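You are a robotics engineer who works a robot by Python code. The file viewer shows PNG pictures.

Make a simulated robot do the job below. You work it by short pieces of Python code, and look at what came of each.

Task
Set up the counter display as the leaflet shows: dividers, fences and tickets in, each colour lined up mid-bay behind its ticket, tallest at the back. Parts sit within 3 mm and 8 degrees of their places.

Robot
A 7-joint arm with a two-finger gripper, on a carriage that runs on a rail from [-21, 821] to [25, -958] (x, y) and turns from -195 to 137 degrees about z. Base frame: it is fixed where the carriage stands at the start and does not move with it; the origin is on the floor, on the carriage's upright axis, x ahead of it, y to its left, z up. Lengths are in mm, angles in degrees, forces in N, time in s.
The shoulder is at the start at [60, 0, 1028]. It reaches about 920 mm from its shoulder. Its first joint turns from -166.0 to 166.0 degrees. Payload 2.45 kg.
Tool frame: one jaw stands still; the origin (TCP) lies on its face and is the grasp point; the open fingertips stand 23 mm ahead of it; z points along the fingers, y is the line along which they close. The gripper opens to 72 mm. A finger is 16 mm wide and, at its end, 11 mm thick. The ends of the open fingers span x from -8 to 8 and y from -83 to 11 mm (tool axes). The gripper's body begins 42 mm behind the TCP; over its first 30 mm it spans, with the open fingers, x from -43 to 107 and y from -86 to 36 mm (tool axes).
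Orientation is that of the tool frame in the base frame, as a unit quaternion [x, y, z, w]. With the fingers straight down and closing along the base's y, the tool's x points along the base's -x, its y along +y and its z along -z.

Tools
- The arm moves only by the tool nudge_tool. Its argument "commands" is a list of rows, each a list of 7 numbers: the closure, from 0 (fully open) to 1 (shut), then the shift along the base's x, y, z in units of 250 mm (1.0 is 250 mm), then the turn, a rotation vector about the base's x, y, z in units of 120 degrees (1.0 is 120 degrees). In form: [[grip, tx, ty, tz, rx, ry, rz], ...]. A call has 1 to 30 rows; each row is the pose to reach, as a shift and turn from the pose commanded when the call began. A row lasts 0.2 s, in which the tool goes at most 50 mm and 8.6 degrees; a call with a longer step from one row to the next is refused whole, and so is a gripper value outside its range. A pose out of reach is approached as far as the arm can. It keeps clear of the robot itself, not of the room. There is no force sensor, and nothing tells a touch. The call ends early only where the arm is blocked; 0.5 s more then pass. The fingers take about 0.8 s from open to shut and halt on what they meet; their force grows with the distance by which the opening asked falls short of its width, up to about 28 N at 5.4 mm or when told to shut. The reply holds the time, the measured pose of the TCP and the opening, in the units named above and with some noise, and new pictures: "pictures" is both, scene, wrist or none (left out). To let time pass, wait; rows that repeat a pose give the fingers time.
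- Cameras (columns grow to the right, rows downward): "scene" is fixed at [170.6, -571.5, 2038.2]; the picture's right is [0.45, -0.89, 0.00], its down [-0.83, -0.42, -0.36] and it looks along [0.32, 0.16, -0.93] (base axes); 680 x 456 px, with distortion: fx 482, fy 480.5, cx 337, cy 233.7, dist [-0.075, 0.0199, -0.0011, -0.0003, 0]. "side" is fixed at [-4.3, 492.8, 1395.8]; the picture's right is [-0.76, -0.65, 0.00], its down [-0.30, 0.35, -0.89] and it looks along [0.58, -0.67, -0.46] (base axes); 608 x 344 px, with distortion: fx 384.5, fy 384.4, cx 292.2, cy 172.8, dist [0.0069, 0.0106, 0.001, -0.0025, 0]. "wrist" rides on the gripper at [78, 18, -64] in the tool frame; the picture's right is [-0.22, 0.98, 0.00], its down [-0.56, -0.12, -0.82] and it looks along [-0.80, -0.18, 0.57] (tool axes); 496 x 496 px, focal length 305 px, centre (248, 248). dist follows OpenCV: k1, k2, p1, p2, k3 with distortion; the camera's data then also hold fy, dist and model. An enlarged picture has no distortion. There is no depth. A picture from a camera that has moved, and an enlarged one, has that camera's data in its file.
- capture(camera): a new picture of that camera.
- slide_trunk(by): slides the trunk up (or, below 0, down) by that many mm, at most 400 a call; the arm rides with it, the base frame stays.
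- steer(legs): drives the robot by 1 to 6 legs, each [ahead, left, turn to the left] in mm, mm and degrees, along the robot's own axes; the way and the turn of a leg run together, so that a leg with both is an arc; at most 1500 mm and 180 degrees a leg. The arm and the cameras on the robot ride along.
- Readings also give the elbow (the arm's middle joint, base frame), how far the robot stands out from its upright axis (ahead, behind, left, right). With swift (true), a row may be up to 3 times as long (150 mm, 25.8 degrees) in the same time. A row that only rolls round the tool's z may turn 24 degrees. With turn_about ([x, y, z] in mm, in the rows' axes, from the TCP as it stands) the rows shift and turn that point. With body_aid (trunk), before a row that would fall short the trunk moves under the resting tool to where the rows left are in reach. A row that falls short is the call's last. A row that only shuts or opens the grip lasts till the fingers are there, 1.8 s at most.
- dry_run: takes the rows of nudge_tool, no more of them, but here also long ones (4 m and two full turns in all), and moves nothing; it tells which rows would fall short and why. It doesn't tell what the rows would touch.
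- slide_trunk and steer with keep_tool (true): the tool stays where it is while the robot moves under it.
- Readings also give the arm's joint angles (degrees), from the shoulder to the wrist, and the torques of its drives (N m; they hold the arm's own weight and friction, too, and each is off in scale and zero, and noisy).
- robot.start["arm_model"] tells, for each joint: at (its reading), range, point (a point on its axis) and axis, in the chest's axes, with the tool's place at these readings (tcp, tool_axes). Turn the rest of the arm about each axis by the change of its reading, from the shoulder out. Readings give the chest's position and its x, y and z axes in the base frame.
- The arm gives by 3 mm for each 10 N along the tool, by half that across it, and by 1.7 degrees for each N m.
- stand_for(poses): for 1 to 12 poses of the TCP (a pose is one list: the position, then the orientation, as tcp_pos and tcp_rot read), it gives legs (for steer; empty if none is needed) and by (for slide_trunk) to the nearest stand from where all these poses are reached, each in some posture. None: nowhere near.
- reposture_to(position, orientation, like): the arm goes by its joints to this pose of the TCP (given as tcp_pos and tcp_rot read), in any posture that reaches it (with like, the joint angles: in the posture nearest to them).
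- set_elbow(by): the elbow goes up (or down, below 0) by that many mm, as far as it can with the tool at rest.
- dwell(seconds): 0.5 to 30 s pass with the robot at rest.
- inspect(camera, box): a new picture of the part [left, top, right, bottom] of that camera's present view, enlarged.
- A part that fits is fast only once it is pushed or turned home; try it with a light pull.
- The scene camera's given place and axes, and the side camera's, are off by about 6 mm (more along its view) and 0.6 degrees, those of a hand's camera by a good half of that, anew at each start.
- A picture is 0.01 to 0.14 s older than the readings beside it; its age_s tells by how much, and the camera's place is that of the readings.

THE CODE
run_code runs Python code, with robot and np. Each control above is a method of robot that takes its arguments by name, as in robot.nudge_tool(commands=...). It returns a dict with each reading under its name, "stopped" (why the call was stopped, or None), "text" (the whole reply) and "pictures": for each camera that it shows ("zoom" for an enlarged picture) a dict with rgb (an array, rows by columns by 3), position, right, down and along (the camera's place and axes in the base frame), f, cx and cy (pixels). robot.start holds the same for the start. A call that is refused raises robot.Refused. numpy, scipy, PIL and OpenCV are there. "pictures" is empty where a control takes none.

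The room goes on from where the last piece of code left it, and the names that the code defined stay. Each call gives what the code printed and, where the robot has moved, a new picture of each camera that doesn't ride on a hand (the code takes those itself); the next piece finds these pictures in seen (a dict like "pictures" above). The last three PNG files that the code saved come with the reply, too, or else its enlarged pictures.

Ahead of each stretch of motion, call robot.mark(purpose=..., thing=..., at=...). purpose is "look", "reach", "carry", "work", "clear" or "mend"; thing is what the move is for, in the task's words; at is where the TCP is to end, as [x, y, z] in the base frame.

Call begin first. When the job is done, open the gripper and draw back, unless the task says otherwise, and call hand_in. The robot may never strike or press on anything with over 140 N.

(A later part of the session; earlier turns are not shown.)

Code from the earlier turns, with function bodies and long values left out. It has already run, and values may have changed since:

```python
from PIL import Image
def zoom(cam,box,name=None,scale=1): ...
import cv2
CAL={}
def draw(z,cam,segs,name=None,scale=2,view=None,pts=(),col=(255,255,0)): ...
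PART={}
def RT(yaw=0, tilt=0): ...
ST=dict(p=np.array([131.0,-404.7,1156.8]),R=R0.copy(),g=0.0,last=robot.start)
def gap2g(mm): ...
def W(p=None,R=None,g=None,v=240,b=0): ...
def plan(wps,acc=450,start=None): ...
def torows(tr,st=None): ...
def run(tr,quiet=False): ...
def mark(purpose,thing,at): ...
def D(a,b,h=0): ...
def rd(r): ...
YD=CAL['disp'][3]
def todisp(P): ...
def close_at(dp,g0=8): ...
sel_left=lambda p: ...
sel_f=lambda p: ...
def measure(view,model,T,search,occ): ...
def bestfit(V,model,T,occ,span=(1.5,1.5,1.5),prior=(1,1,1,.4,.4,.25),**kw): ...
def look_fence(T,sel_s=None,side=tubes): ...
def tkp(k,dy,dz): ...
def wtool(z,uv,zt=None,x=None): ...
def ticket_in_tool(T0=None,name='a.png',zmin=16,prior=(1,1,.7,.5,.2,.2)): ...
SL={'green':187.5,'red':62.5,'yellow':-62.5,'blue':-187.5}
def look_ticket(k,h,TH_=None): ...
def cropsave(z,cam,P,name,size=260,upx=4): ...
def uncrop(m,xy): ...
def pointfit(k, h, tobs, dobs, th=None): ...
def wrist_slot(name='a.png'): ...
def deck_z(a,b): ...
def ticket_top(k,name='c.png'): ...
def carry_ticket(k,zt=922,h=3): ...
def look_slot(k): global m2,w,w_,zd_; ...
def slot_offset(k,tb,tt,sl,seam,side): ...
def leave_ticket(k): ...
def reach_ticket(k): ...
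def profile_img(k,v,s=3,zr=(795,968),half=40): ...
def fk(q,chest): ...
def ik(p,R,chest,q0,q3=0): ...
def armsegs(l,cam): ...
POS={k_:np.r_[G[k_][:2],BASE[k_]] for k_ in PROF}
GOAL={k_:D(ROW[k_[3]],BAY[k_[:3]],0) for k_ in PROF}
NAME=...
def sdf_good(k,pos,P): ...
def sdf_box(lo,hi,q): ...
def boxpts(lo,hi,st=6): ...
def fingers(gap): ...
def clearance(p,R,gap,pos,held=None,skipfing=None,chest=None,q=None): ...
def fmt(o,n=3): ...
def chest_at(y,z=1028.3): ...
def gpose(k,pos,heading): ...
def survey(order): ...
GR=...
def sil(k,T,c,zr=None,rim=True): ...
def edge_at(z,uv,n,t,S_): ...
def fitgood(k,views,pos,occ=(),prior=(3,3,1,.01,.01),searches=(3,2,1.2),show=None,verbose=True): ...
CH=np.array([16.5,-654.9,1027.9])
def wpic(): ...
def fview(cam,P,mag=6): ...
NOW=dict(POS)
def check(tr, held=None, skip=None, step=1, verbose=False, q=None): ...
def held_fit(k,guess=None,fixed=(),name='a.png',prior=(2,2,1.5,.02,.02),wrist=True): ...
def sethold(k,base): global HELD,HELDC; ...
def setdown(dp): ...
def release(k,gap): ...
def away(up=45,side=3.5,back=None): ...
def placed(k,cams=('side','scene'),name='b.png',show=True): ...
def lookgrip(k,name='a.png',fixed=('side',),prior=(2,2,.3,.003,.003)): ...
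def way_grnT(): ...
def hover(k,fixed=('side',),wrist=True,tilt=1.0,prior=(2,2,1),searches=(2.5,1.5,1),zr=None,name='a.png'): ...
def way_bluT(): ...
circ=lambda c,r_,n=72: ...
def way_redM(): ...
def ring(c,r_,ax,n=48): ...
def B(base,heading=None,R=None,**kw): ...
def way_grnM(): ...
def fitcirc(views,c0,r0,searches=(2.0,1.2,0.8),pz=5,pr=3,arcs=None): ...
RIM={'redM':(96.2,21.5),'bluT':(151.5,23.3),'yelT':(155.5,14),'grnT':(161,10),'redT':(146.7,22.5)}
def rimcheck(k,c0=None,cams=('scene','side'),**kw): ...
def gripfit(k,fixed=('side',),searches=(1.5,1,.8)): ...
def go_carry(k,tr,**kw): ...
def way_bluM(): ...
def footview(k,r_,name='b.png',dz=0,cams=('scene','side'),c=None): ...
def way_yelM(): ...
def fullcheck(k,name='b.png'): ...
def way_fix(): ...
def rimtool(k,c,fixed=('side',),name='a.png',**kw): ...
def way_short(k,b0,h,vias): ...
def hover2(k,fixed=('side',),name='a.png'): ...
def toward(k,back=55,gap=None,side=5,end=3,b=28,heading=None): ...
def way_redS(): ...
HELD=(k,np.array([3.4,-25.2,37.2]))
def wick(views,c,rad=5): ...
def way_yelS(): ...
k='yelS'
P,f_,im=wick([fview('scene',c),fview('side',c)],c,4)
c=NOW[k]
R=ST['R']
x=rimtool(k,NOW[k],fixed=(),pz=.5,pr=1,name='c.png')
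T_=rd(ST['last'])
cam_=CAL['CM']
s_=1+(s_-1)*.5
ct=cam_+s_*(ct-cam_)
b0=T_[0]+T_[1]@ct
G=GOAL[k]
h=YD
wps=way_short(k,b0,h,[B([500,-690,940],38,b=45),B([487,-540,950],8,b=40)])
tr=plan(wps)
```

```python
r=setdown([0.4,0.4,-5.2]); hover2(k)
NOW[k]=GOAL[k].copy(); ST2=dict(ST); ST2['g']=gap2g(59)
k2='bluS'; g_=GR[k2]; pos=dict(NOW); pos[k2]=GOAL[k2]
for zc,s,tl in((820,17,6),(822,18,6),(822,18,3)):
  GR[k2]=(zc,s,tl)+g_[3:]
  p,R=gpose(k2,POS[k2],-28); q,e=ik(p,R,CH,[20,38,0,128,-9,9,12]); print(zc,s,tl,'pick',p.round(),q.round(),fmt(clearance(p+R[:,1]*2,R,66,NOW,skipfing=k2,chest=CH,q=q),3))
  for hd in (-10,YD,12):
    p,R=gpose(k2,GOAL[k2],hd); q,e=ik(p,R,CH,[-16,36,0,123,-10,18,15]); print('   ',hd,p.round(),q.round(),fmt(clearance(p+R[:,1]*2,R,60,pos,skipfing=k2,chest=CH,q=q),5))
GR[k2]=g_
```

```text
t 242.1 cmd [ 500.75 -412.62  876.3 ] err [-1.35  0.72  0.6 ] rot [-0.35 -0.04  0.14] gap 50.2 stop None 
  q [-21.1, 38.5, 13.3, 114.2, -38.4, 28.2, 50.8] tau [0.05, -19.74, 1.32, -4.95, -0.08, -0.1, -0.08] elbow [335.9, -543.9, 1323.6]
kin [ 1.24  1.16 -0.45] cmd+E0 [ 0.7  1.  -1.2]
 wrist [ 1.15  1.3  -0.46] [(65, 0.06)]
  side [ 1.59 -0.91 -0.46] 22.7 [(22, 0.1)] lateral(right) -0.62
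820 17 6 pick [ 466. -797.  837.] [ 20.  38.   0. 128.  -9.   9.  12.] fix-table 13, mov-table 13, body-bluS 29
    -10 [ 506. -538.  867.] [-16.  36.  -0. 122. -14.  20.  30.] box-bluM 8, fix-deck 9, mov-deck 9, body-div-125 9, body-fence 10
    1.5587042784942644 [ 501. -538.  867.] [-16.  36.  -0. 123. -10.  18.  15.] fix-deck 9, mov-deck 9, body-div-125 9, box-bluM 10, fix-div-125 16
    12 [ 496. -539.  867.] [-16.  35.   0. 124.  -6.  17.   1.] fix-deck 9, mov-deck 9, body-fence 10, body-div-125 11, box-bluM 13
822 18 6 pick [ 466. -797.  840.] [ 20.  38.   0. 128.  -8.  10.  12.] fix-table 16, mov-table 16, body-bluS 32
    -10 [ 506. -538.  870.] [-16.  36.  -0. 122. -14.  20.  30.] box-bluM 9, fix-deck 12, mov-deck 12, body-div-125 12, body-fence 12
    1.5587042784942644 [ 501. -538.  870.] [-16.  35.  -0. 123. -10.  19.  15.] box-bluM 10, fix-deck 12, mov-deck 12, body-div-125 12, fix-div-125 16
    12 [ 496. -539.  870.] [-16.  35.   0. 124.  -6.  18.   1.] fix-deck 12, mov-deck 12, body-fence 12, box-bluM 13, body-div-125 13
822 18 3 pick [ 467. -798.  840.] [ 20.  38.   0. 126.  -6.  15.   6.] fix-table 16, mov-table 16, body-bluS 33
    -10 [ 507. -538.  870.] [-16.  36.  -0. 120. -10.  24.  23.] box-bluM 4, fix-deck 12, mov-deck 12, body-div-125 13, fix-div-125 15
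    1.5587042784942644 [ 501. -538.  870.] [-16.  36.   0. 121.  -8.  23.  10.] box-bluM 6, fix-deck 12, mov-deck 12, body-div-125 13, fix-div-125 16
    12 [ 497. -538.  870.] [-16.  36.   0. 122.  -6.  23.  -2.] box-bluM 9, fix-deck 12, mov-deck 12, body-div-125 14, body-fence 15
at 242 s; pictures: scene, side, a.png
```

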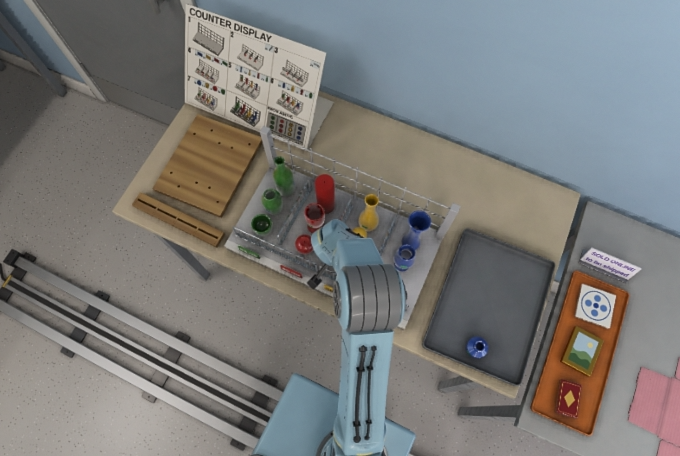

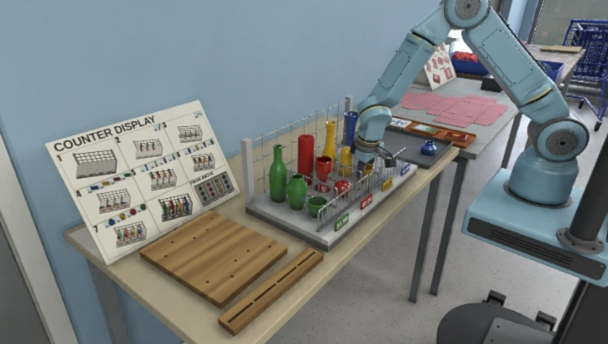

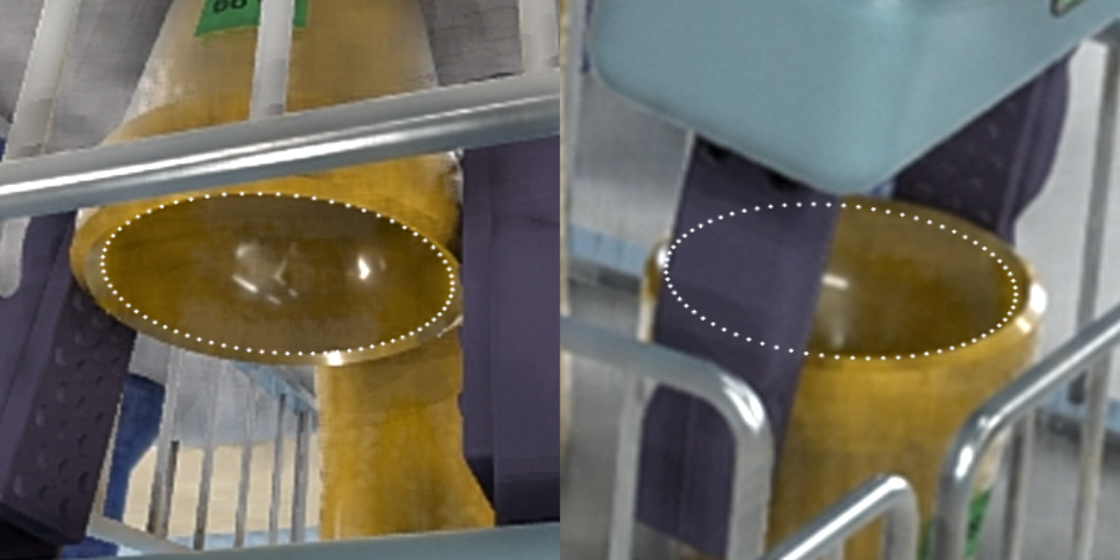

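```python
GR['bluS']=(821.5,17.5,6,-28,25.7,-655,3)
def way_bluS(): return away(80,side=3)+[W([482,-490,975],b=35),W([470,-720,955],RT(-22,6),gap2g(67),b=50)]+toward('bluS',back=62,gap=67,b=30,side=5.5,end=3.3)
ST2=dict(ST); ST2['g']=gap2g(59); tr=plan(way_bluS(),start=ST2); qs=check(tr); t_=robot.dry_run(commands=torows(tr))['text']; print(t_); assert 'every row' in t_
r=release('yelS',59)
k='bluS'; tr=plan(way_bluS()); mark('reach',NAME[k],tr[-1][0]); r=run(tr)
x,im=rimcheck('yelS',searches=(1.2,.8,.6)); Image.fromarray(im).save('b.png')
RIM['bluS']=(44,10.7)
x=rimtool(k,NOW[k],fixed=(),pz=.5,pr=1,name='c.png')
dp,T=lookgrip(k,fixed=('side',))
```

```text
rows 17 ikerr 0.0 q4 min 113 q6 range 14..38 max dq [7. 4. 0. 4. 8. 4. 8.] end q [ 30.  39.  13. 128. -51.  14.  51.]
    fix-yelS 3@0, fix-bluS 4@16, mov-yelS 4@0, mov-bluS 11@15, mov-div-125 13@0, fix-div0 15@0, mov-table 15@16
every row is in reach
t 246.8 cmd [ 469.13 -794.51  838.9 ] err [-1.13  0.11  0.1 ] rot [ 0.05 -0.03  0.43] gap 67.4 stop None 
  q [23.0, 38.1, 4.3, 128.0, -25.8, 10.1, 28.6] tau [-0.09, -20.25, 0.39, -3.39, 0.11, -0.09, -0.08] elbow [338.1, -760.7, 1324.1]
yelS off [ 0.32 -0.14] h 45.1 r 22.2 [(67, 0.1), (71, 0.12)]
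bluS rim [ 455.73 -821.88  848.48   10.13] [(72, 0.06)] in tool [ -2.83 -30.03  -9.26]
bluS d [-1.32  1.62  0.    0.   -0.   -0.6  -1.97] sd [0.44 0.64 0.29] n [53, 38] med [0.29, 0.27]
wanted - now (tool axes) [ 2.48 -2.87 -0.17]  base [-3.54 -1.4  -0.09] from prior [ 0.58 -3.7   0.03]
at 247 s; pictures: scene, side, b.png, c.png, a.png
```

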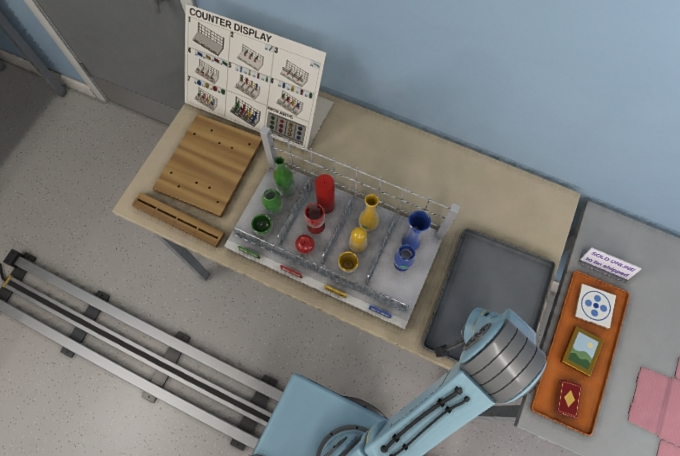

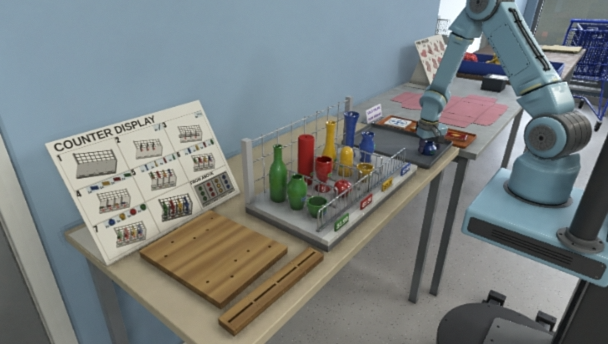

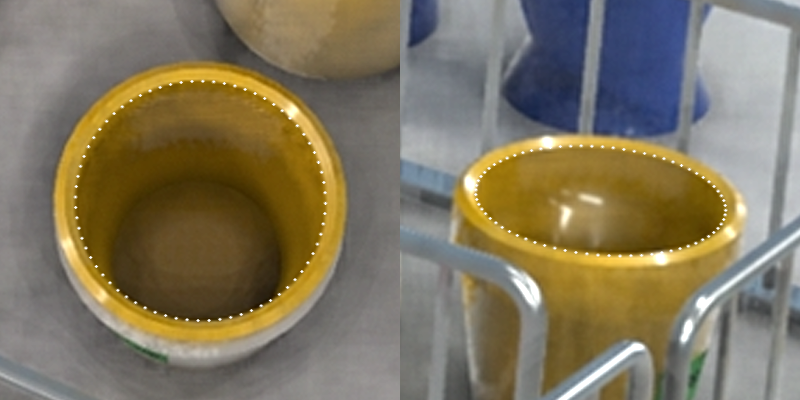

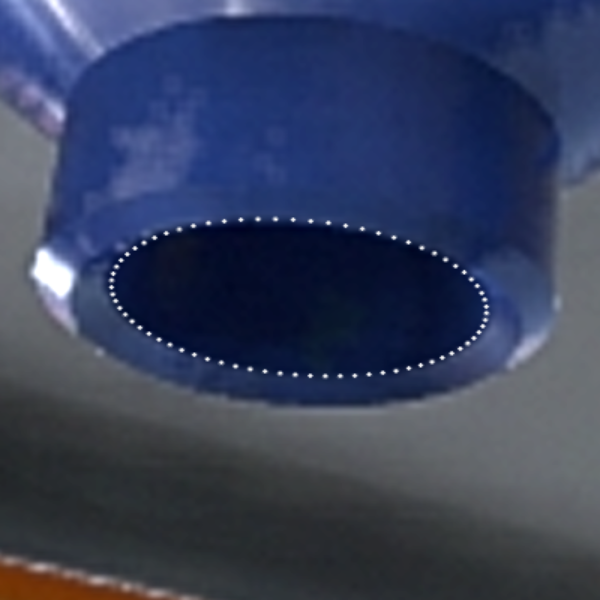

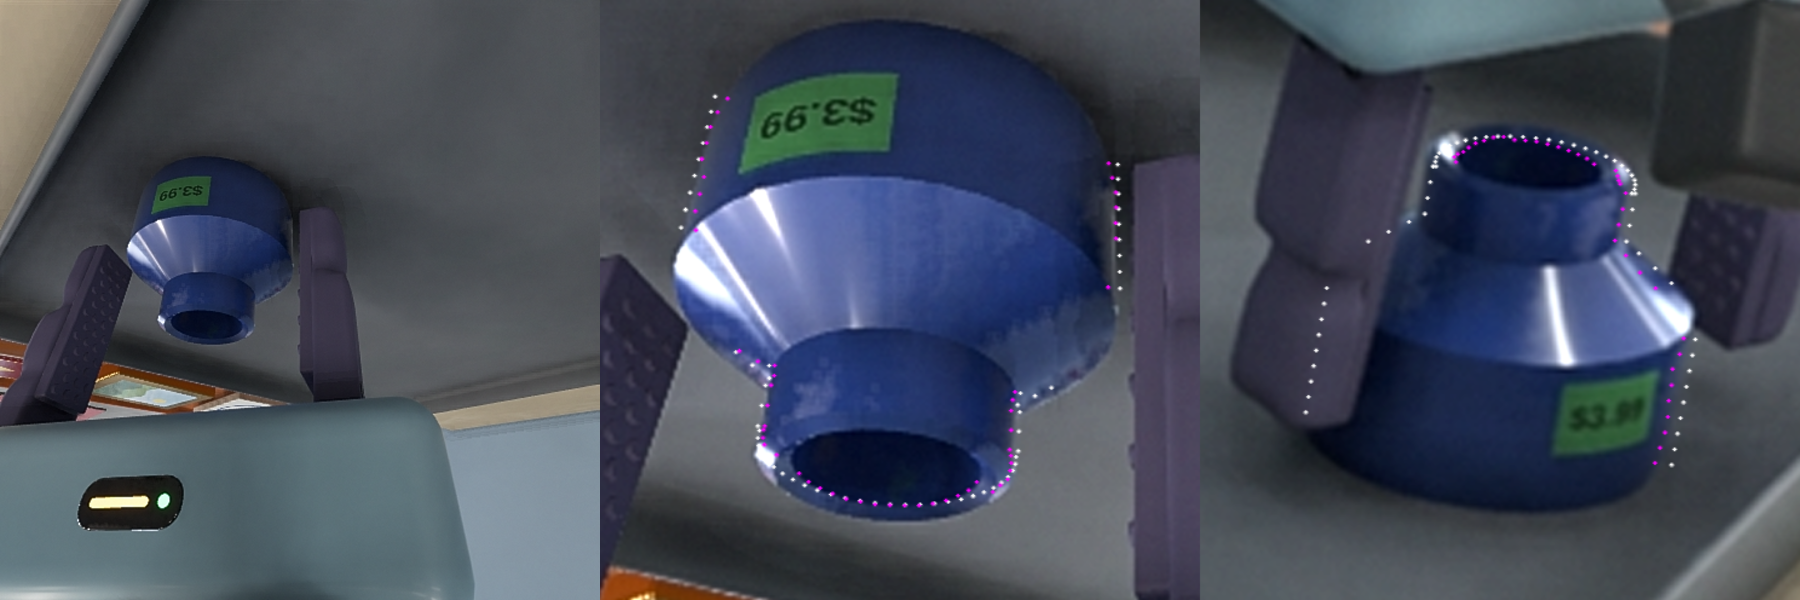

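```python
NOW['yelS']=GOAL['yelS']+[.3,-.1,0]
R=ST['R']; r=close_at(R@np.array([0,-4.4,0]),g0=58)
x=rimtool(k,NOW[k],fixed=(),pz=.5,pr=1,name='c.png')
T_=rd(ST['last']); ct=(x[:3]-T_[0])@T_[1]; s_=(-ST['last']['finger_gap']/2-0.2-cam_[1])/(ct[1]-cam_[1]); print('scale',s_,cam_+s_*(ct-cam_))
s_=1+(s_-1)*.5; ct=cam_+s_*(ct-cam_); b0=T_[0]+T_[1]@ct; RIM[k]=(b0[2]-804.5,x[3]*s_); b0[2]=804.5; sethold(k,b0); print(HELD,RIM[k])
G=GOAL[k]; h=3+YD
wps=[B(b0+[0,0,55],v=160,b=30),B([480,-720,920],-15,b=45),B([G[0]-3,G[1]-25,920],h,b=35),B(G+[-0.5,0,35],h,b=15,v=140),B(G+[0.3,0.6,4],h,v=80)]
tr=plan(wps); qs=check(tr,HELD)
```

```text
t 248.2 cmd [ 467.06 -798.39  838.9 ] err [-0.66  1.09 -0.2 ] rot [ 0.18 -0.07  0.08] gap 51.1 stop None 
  q [23.8, 38.1, 4.4, 128.0, -25.9, 10.0, 28.2] tau [0.01, -20.94, 0.35, -3.32, -0.01, -0.01, -0.1] elbow [333.9, -765.4, 1325.2]
bluS rim [ 455.5  -820.63  848.48   10.12] [(72, 0.06)] in tool [ -2.32 -25.69  -9.67]
scale 1.0014343851153862 [ -2.44 -25.75  -9.59]
('bluS', array([  2.2 , -25.86,  34.07])) (np.float64(43.94263662384526), np.float64(10.12317658538673))
rows 13 ikerr 0.0 q4 min 122 q6 range 13..32 max dq [6. 4. 0. 1. 5. 5. 7.] end q [-12.  35.   4. 123. -18.  19.  19.]
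    box-bluM 7@12, held-bluM 12@10, fix-deck 14@12, mov-deck 14@12, body-div-125 15@12, fix-div-125 17@12, held-fence 18@9
at 248 s; pictures: scene, side, c.png
```

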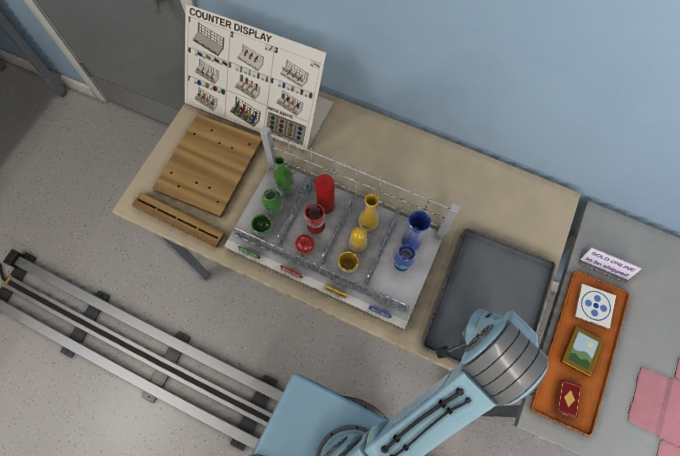

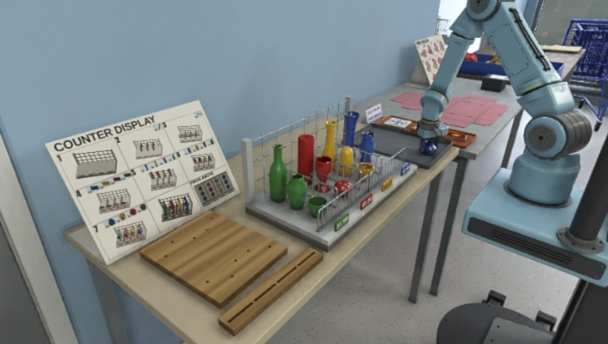

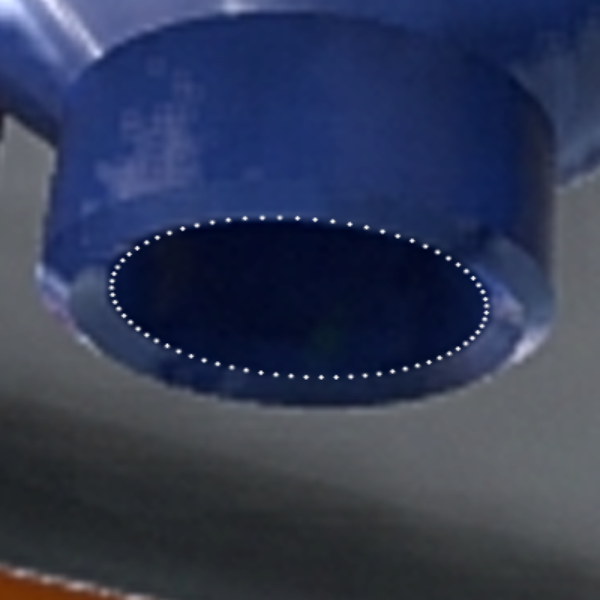

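```python
h=6+YD
wps=[B(b0+[0,0,55],v=160,b=30),B([480,-720,920],-13,b=45),B([G[0]-4,G[1]-25,920],h,b=35),B(G+[-1,0,35],h,b=15,v=140),B(G+[0,0.5,4],h,v=80)]
tr=plan(wps); qs=check(tr,HELD); go_carry(k,tr); hover2(k); footview(k,25.7,dz=4)
```

```text
rows 13 ikerr 0.0 q4 min 123 q6 range 13..31 max dq [6. 4. 0. 1. 5. 5. 7.] end q [-12.  35.   4. 123. -17.  19.  15.]
    box-bluM 8@12, held-bluM 12@10, fix-deck 14@12, mov-deck 14@12, body-div-125 15@12, fix-div-125 17@12, held-fence 17@8
t 251.4 cmd [ 500.12 -537.78  872.34] err [-3.12  0.68  1.06] rot [-0.17 -0.22  0.24] gap 51.1 stop None 
  q [-4.3, 35.3, 14.6, 123.7, -36.9, 21.3, 32.7] tau [0.81, -20.17, 1.55, -4.99, 0.03, 0.14, -0.09] elbow [343.3, -624.6, 1334.6]
kin [-1.08  0.81  5.15] cmd+E0 [0.  0.5 4. ]
 wrist [-1.78  1.16  5.51] [(63, 0.09)]
  side [-1.86  0.74  5.51] 9.4 [(33, 0.12)] lateral(right) 0.93
at 251 s; pictures: scene, side, a.png, b.png
```

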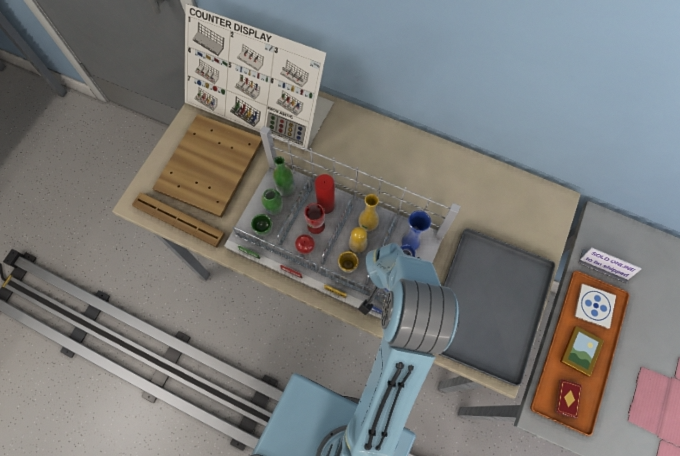

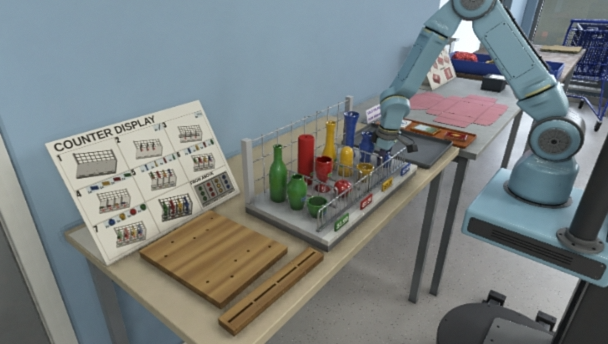

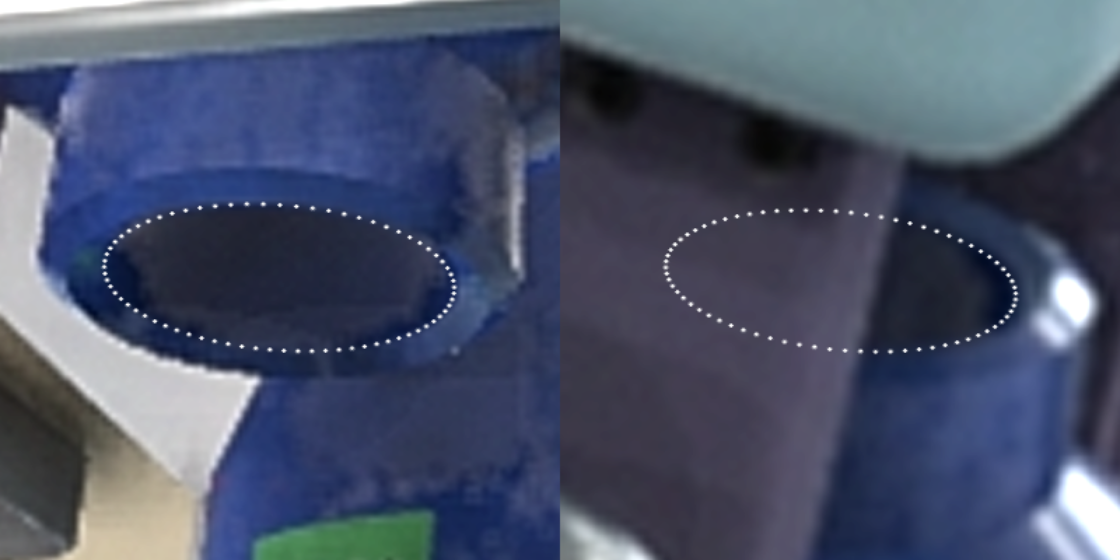

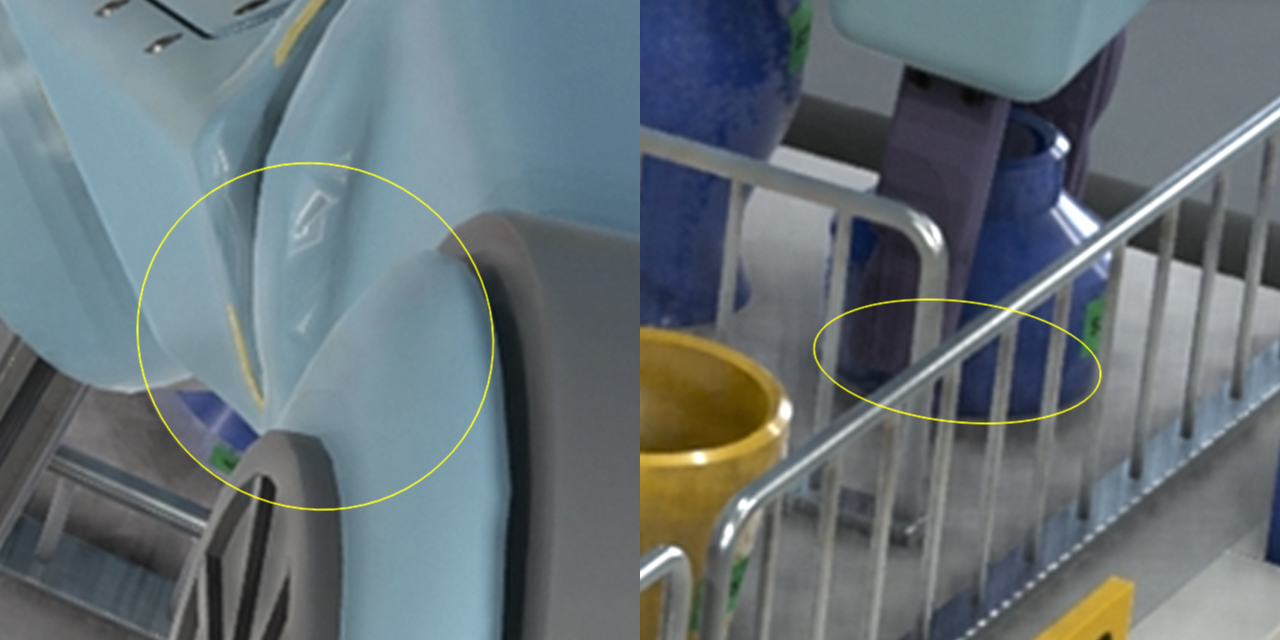

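```python
r=setdown([1.1,-0.3,-5.9]); hover2(k); footview(k,25.7)
```

```text
t 251.9 cmd [ 501.22 -538.08  866.44] err [-1.92  0.78  1.76] rot [-0.28 -0.11  0.12] gap 51.1 stop None 
  q [-4.7, 36.1, 14.0, 123.3, -37.0, 20.8, 33.0] tau [-0.14, -18.91, 1.04, -4.86, -0.08, -0.21, -0.03] elbow [347.1, -621.6, 1336.1]
kin [ 1.1   0.53 -0.  ] cmd+E0 [ 1.1  0.2 -1.9]
 wrist [0.12 0.99 0.58] [(70, 0.08)]
  side [1.79 1.21 0.58] 10.5 [(30, 0.13)] lateral(right) -2.15
at 252 s; pictures: scene, side, a.png, b.png
```

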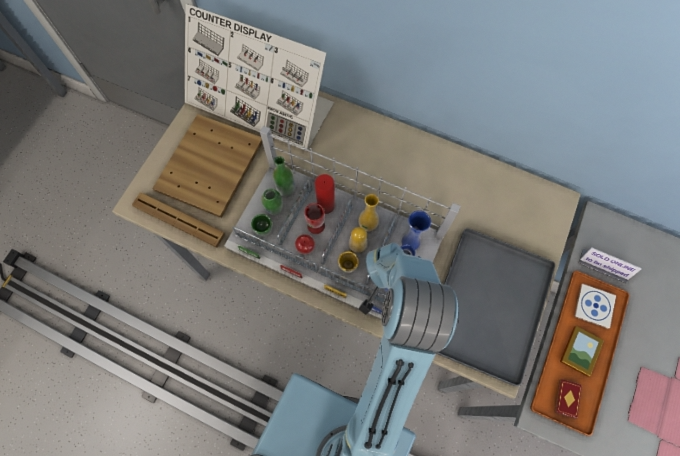

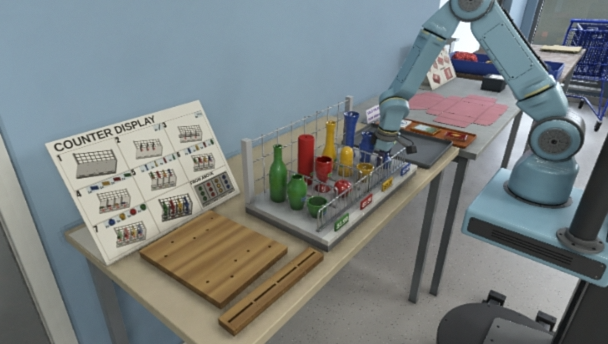

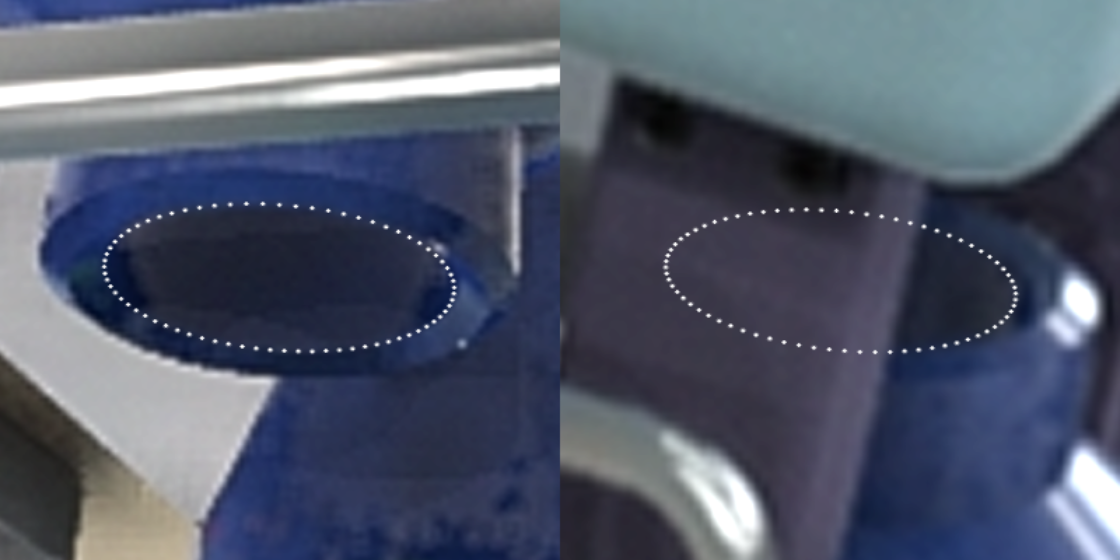

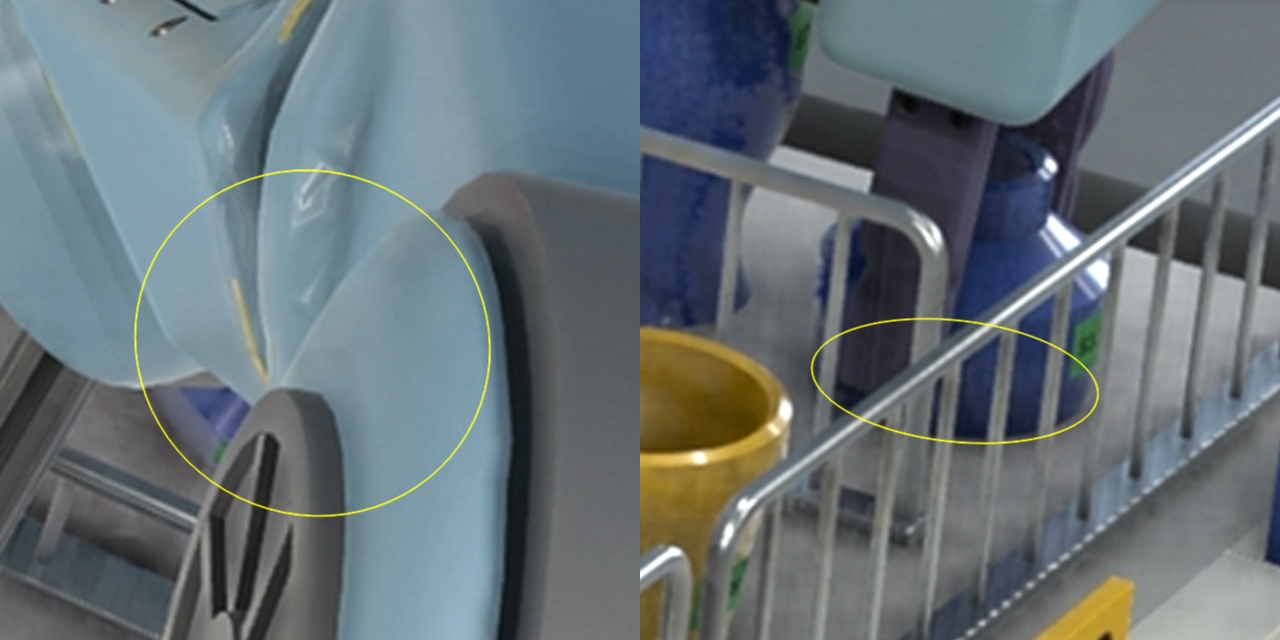

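```python
ST2=dict(ST); ST2['g']=gap2g(60); NOW[k]=GOAL[k].copy()
def way_out(): return away(80,side=3)+[W([478,-590,985],b=35),W([470,-780,1010],RT(0,6),0.0)]
tr=plan(way_out(),start=ST2); qs=check(tr); t_=robot.dry_run(commands=torows(tr))['text']; assert 'every row' in t_
r=release('bluS',60); tr=plan(way_out()); mark('clear',NAME[k],tr[-1][0]); r=run(tr)
zoom('scene',[215,130,475,335],'a.png',2); zoom('side',[230,90,430,260],'b.png',2)
```

```text
rows 11 ikerr 0.0 q4 min 122 q6 range 22..42 max dq [7. 4. 0. 1. 5. 4. 8.] end q [ 30.  17.  14. 122. -15.  42. -25.]
    fix-bluS 3@0, mov-bluS 6@0, box-bluM 9@0, fix-div-125 14@1, fix-deck 17@0, mov-deck 17@0, fix-fence 28@1
t 255.1 cmd [ 470. -780. 1010.] err [-2.7  0.   0.5] rot [-0.02 -0.19  0.34] gap 71.3 stop None 
  q [41.4, 17.4, 26.6, 122.5, -20.9, 42.3, -19.5] tau [0.32, -14.82, 1.0, -6.69, -0.03, -0.23, -0.08] elbow [202.7, -746.7, 1405.1]
at 255 s; pictures: scene, side, a.png, b.png
```

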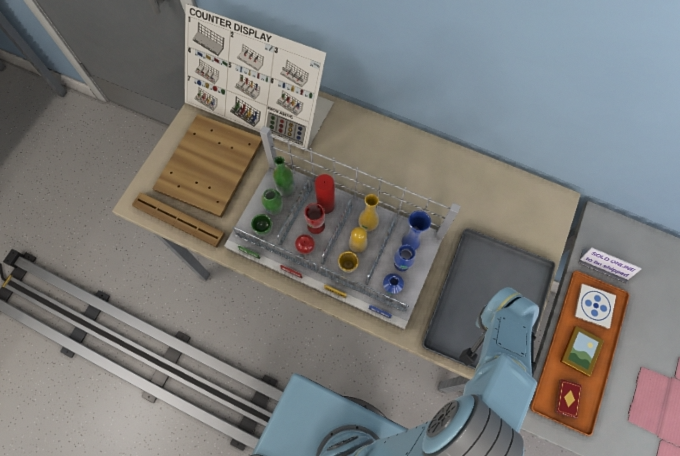

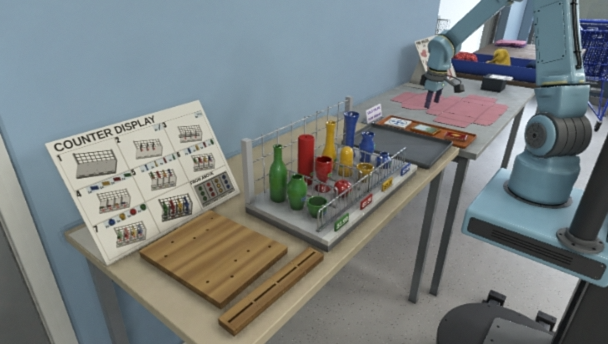

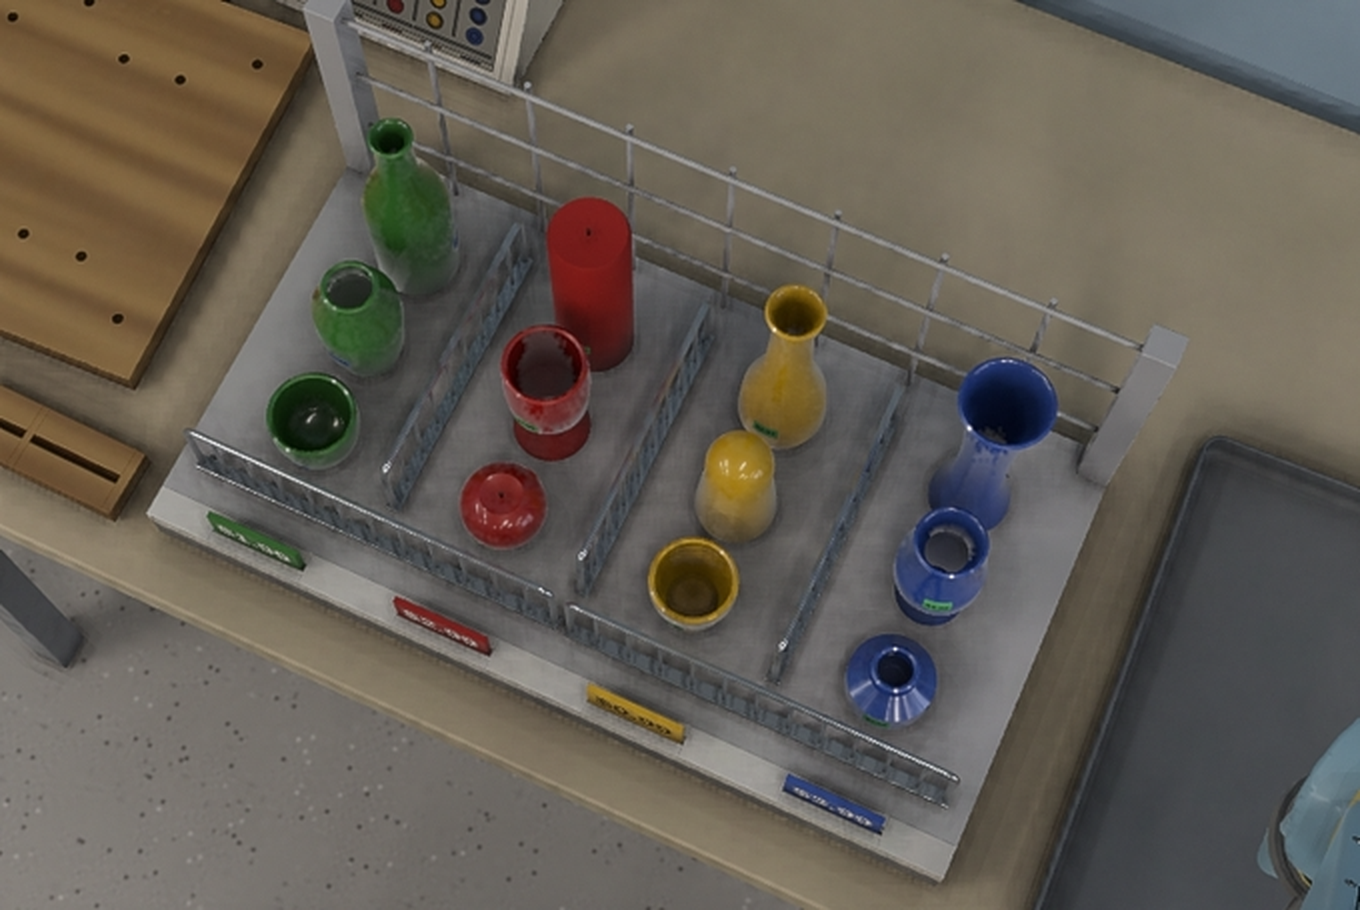

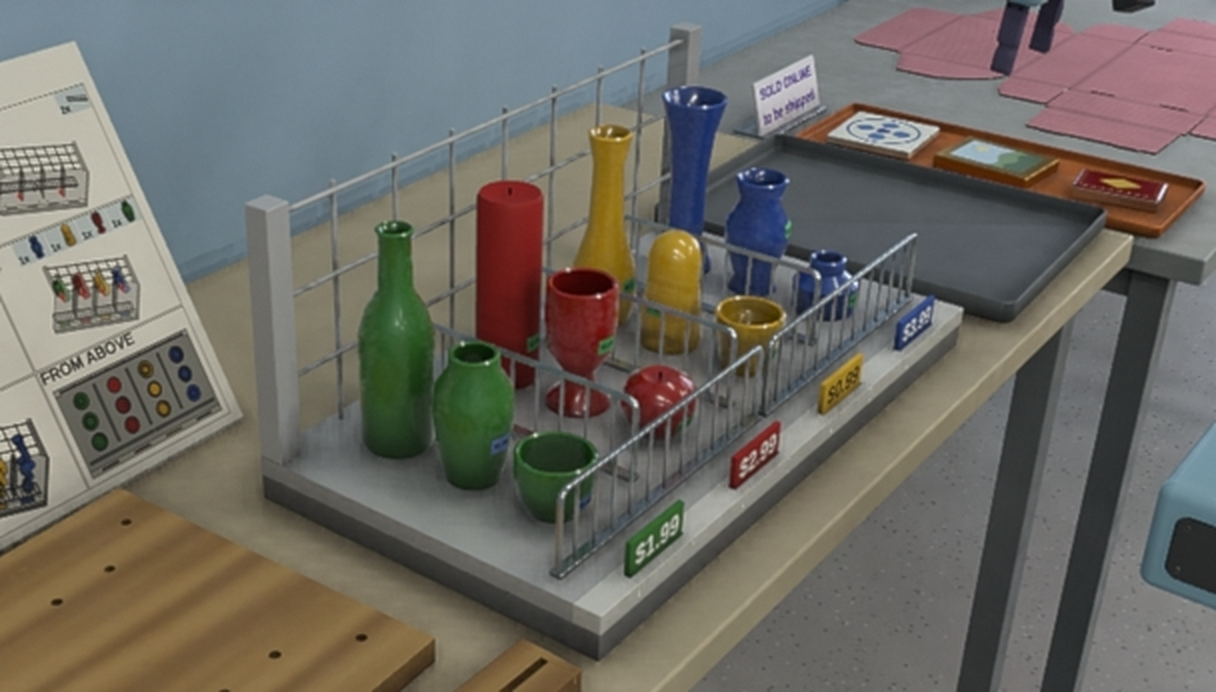

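```python
ims=[]
for k_ in ['grnT','yelT','bluT','grnM','redM','bluM','grnS','yelS','bluS']:
    c0=NOW[k_].copy(); c0[2]=GOAL[k_][2]; x,im=rimcheck(k_,c0,searches=(1.5,1,.7)); ims.append(cv2.resize(im,(500,250)))
Image.fromarray(np.vstack([np.hstack(ims[i:i+3]) for i in(0,3,6)])).save('a.png')
for k_ in ['grnT','redT','yelT','bluT','yelM']: placed(k_,name=None)
for k_,hh in(('redS',44.5),('redT',149)):
    c=NOW[k_]*[1,1,0]+[0,0,834.2+hh]; P,f_,im=wick([fview('scene',c),fview('side',c)],c,4); print(k_,'wick',todisp(P)-todisp(GOAL[k_]))
```

```text
grnT off [-1.41 -0.94] h 161.6 r 10.5 [(35, 0.16), (63, 0.07)]
yelT off [-1.49  0.19] h 156.1 r 14.3 [(46, 0.15), (60, 0.15)]
bluT off [-0.64  1.16] h 151.2 r 24.3 [(58, 0.16), (59, 0.14)]
grnM off [-1.49 -0.03] h 92.1 r 13.2 [(65, 0.07), (70, 0.11)]
redM off [ 1.1 -0. ] h 94.9 r 21.2 [(70, 0.09), (54, 0.13)]
bluM off [-0.99 -0.85] h 97.1 r 18.4 [(66, 0.17), (58, 0.3)]
grnS off [-0.99 -1.38] h 42.1 r 23.2 [(72, 0.05), (71, 0.06)]
yelS off [ 0.38 -0.15] h 45.0 r 22.2 [(71, 0.06), (70, 0.11)]
bluS off [ 1.09 -0.56] h 43.9 r 10.2 [(68, 0.07), (67, 0.14)]
grnT d [-0.62 -0.92  1.35  0.   -0.   -0.27  0.11] sd [0.13 0.12 0.53] n [117, 112] med [0.24, 0.25]
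placed grnT off (a,b,h) [-0.65 -0.9   1.35]
redT d [-1.12  0.66  0.18 -0.   -0.   -0.52 -0.27] sd [0.09 0.08 0.29] n [127, 135] med [0.1, 0.07]
placed redT off (a,b,h) [-1.11  0.69  0.18]
yelT d [-0.71  0.24  0.84 -0.    0.   -0.43  0.16] sd [0.14 0.12 0.4 ] n [123, 119] med [0.27, 0.22]
placed yelT off (a,b,h) [-0.7   0.25  0.84]
bluT d [-0.21  0.91  0.61 -0.    0.   -0.76  0.22] sd [0.17 0.15 0.3 ] n [121, 83] med [0.37, 0.17]
placed bluT off (a,b,h) [-0.19  0.92  0.61]
yelM d [ 0.86  1.64 -0.   -0.   -0.   -0.28  0.64] sd [0.2  0.14 0.3 ] n [61, 58] med [0.38, 0.13]
placed yelM off (a,b,h) [ 0.9   1.61 -0.  ]
redS wick [ 0.44 -1.7  44.09]
redT wick [ -1.17   0.66 147.28]
at 255 s; pictures: a.png
```

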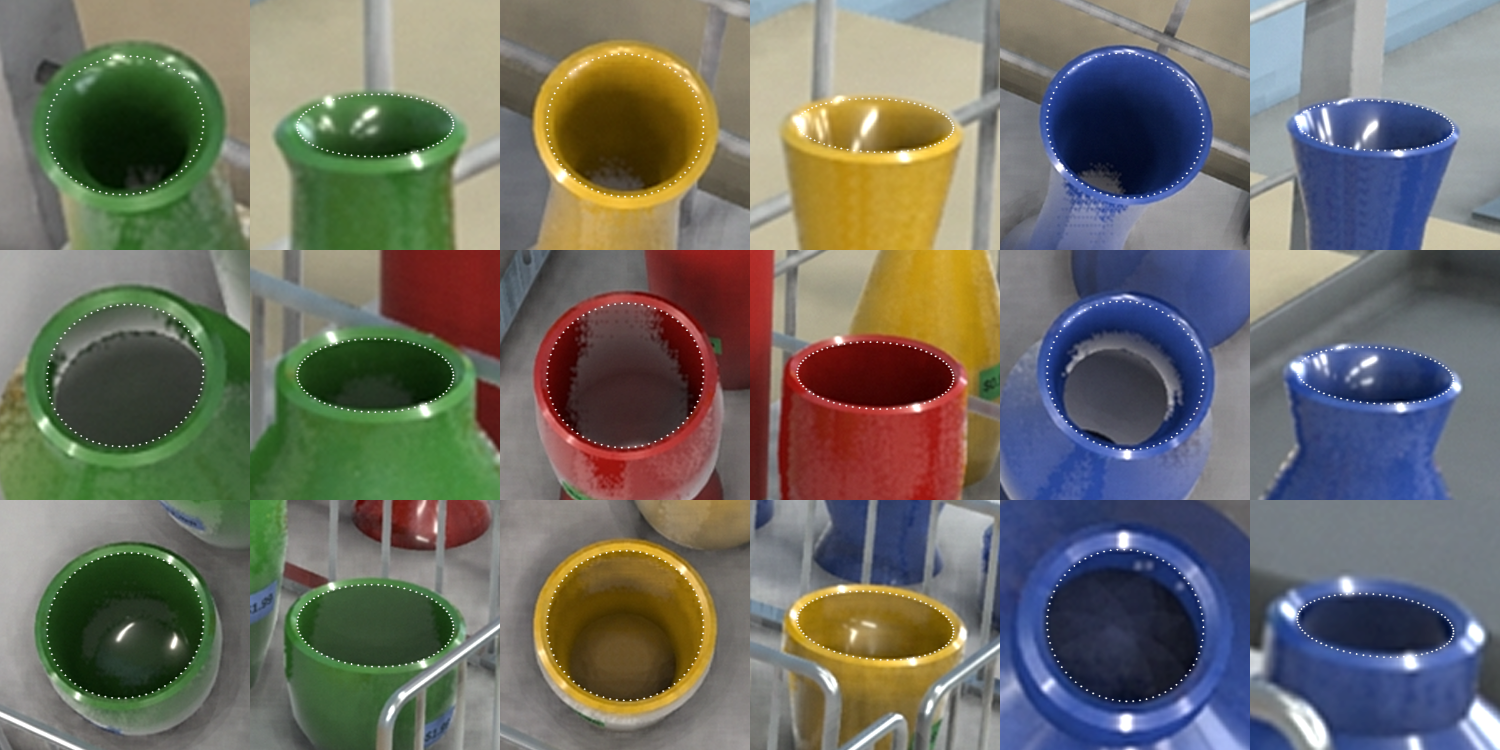

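```python
print(SL)
for c_ in SL:
    try: ticket_top(c_,name=None)
    except Exception as e: print(c_,e)
print(PART if not callable(PART) else '')
for n_ in ('Td1','Td2','Td3','Tf1','Tf2'):
    T_=globals()[n_]; print(n_,todisp(T_[0]))
tops=[np.array([D(29,b,60.7),D(199,b,60.7)]) for b in(-125,0,125)]+[np.array([D(0,s*12,60.7),D(0,s*238,60.7)]) for s in(-1,1)]
z=zoom('side',[245,115,425,255]); draw(z,'side',tops,'a.png',scale=2.5)
z=zoom('scene',[222,150,452,330]); draw(z,'scene',tops,'b.png',scale=2.2)
```

```text
{'green': 187.5, 'red': 62.5, 'yellow': -62.5, 'blue': -187.5}
score 982 [64]
green bottom [-31.59 187.53 -13.36] [ 0.03  0.01 -0.01]
score 1051 [64]
red bottom [-31.37  62.71 -13.62] [0.02 0.02 0.25]
score 1174 [64]
yellow bottom [-30.77 -62.69 -13.93] [0.05 0.   0.03]
score 1136 [65]
blue bottom [ -31.08 -187.28  -13.33] [ 0.03  0.01 -0.07]
{'A': (array([596.9 , 146.85, 817.25]), array([[ 1.  , -0.07,  0.  ],
       [ 0.07,  1.  ,  0.  ],
       [ 0.  ,  0.  ,  1.  ]]), 186), 'B': (array([599.8 , 104.9 , 817.25]), array([[ 1.  , -0.07,  0.  ],
       [ 0.07,  1.  ,  0.  ],
       [ 0.  ,  0.  ,  1.  ]]), 243.7), 'C': (array([602.64,  62.99, 817.25]), array([[ 1.  , -0.07,  0.  ],
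       [ 0.07,  1.  ,  0.  ],
       [ 0.  ,  0.  ,  1.  ]]), 185), 'D': (array([605.54,  21.01, 817.25]), array([[ 1.  , -0.07,  0.  ],
       [ 0.07,  1.  ,  0.  ],
       [ 0.  ,  0.  ,  1.  ]]), 185), 'E': (array([608.47, -20.8 , 817.25]), array([[ 1.  , -0.07,  0.  ],
       [ 0.07,  1.  ,  0.  ],
       [ 0.  ,  0.  ,  1.  ]]), 243.7)}
Td1 [112.67 125.69   0.  ]
Td2 [112.67   0.69   0.  ]
Td3 [ 112.67 -124.31    0.  ]
Tf1 [ -1.33 125.69   0.  ]
Tf2 [  -1.33 -124.31    0.  ]
at 255 s; pictures: a.png, b.png
```

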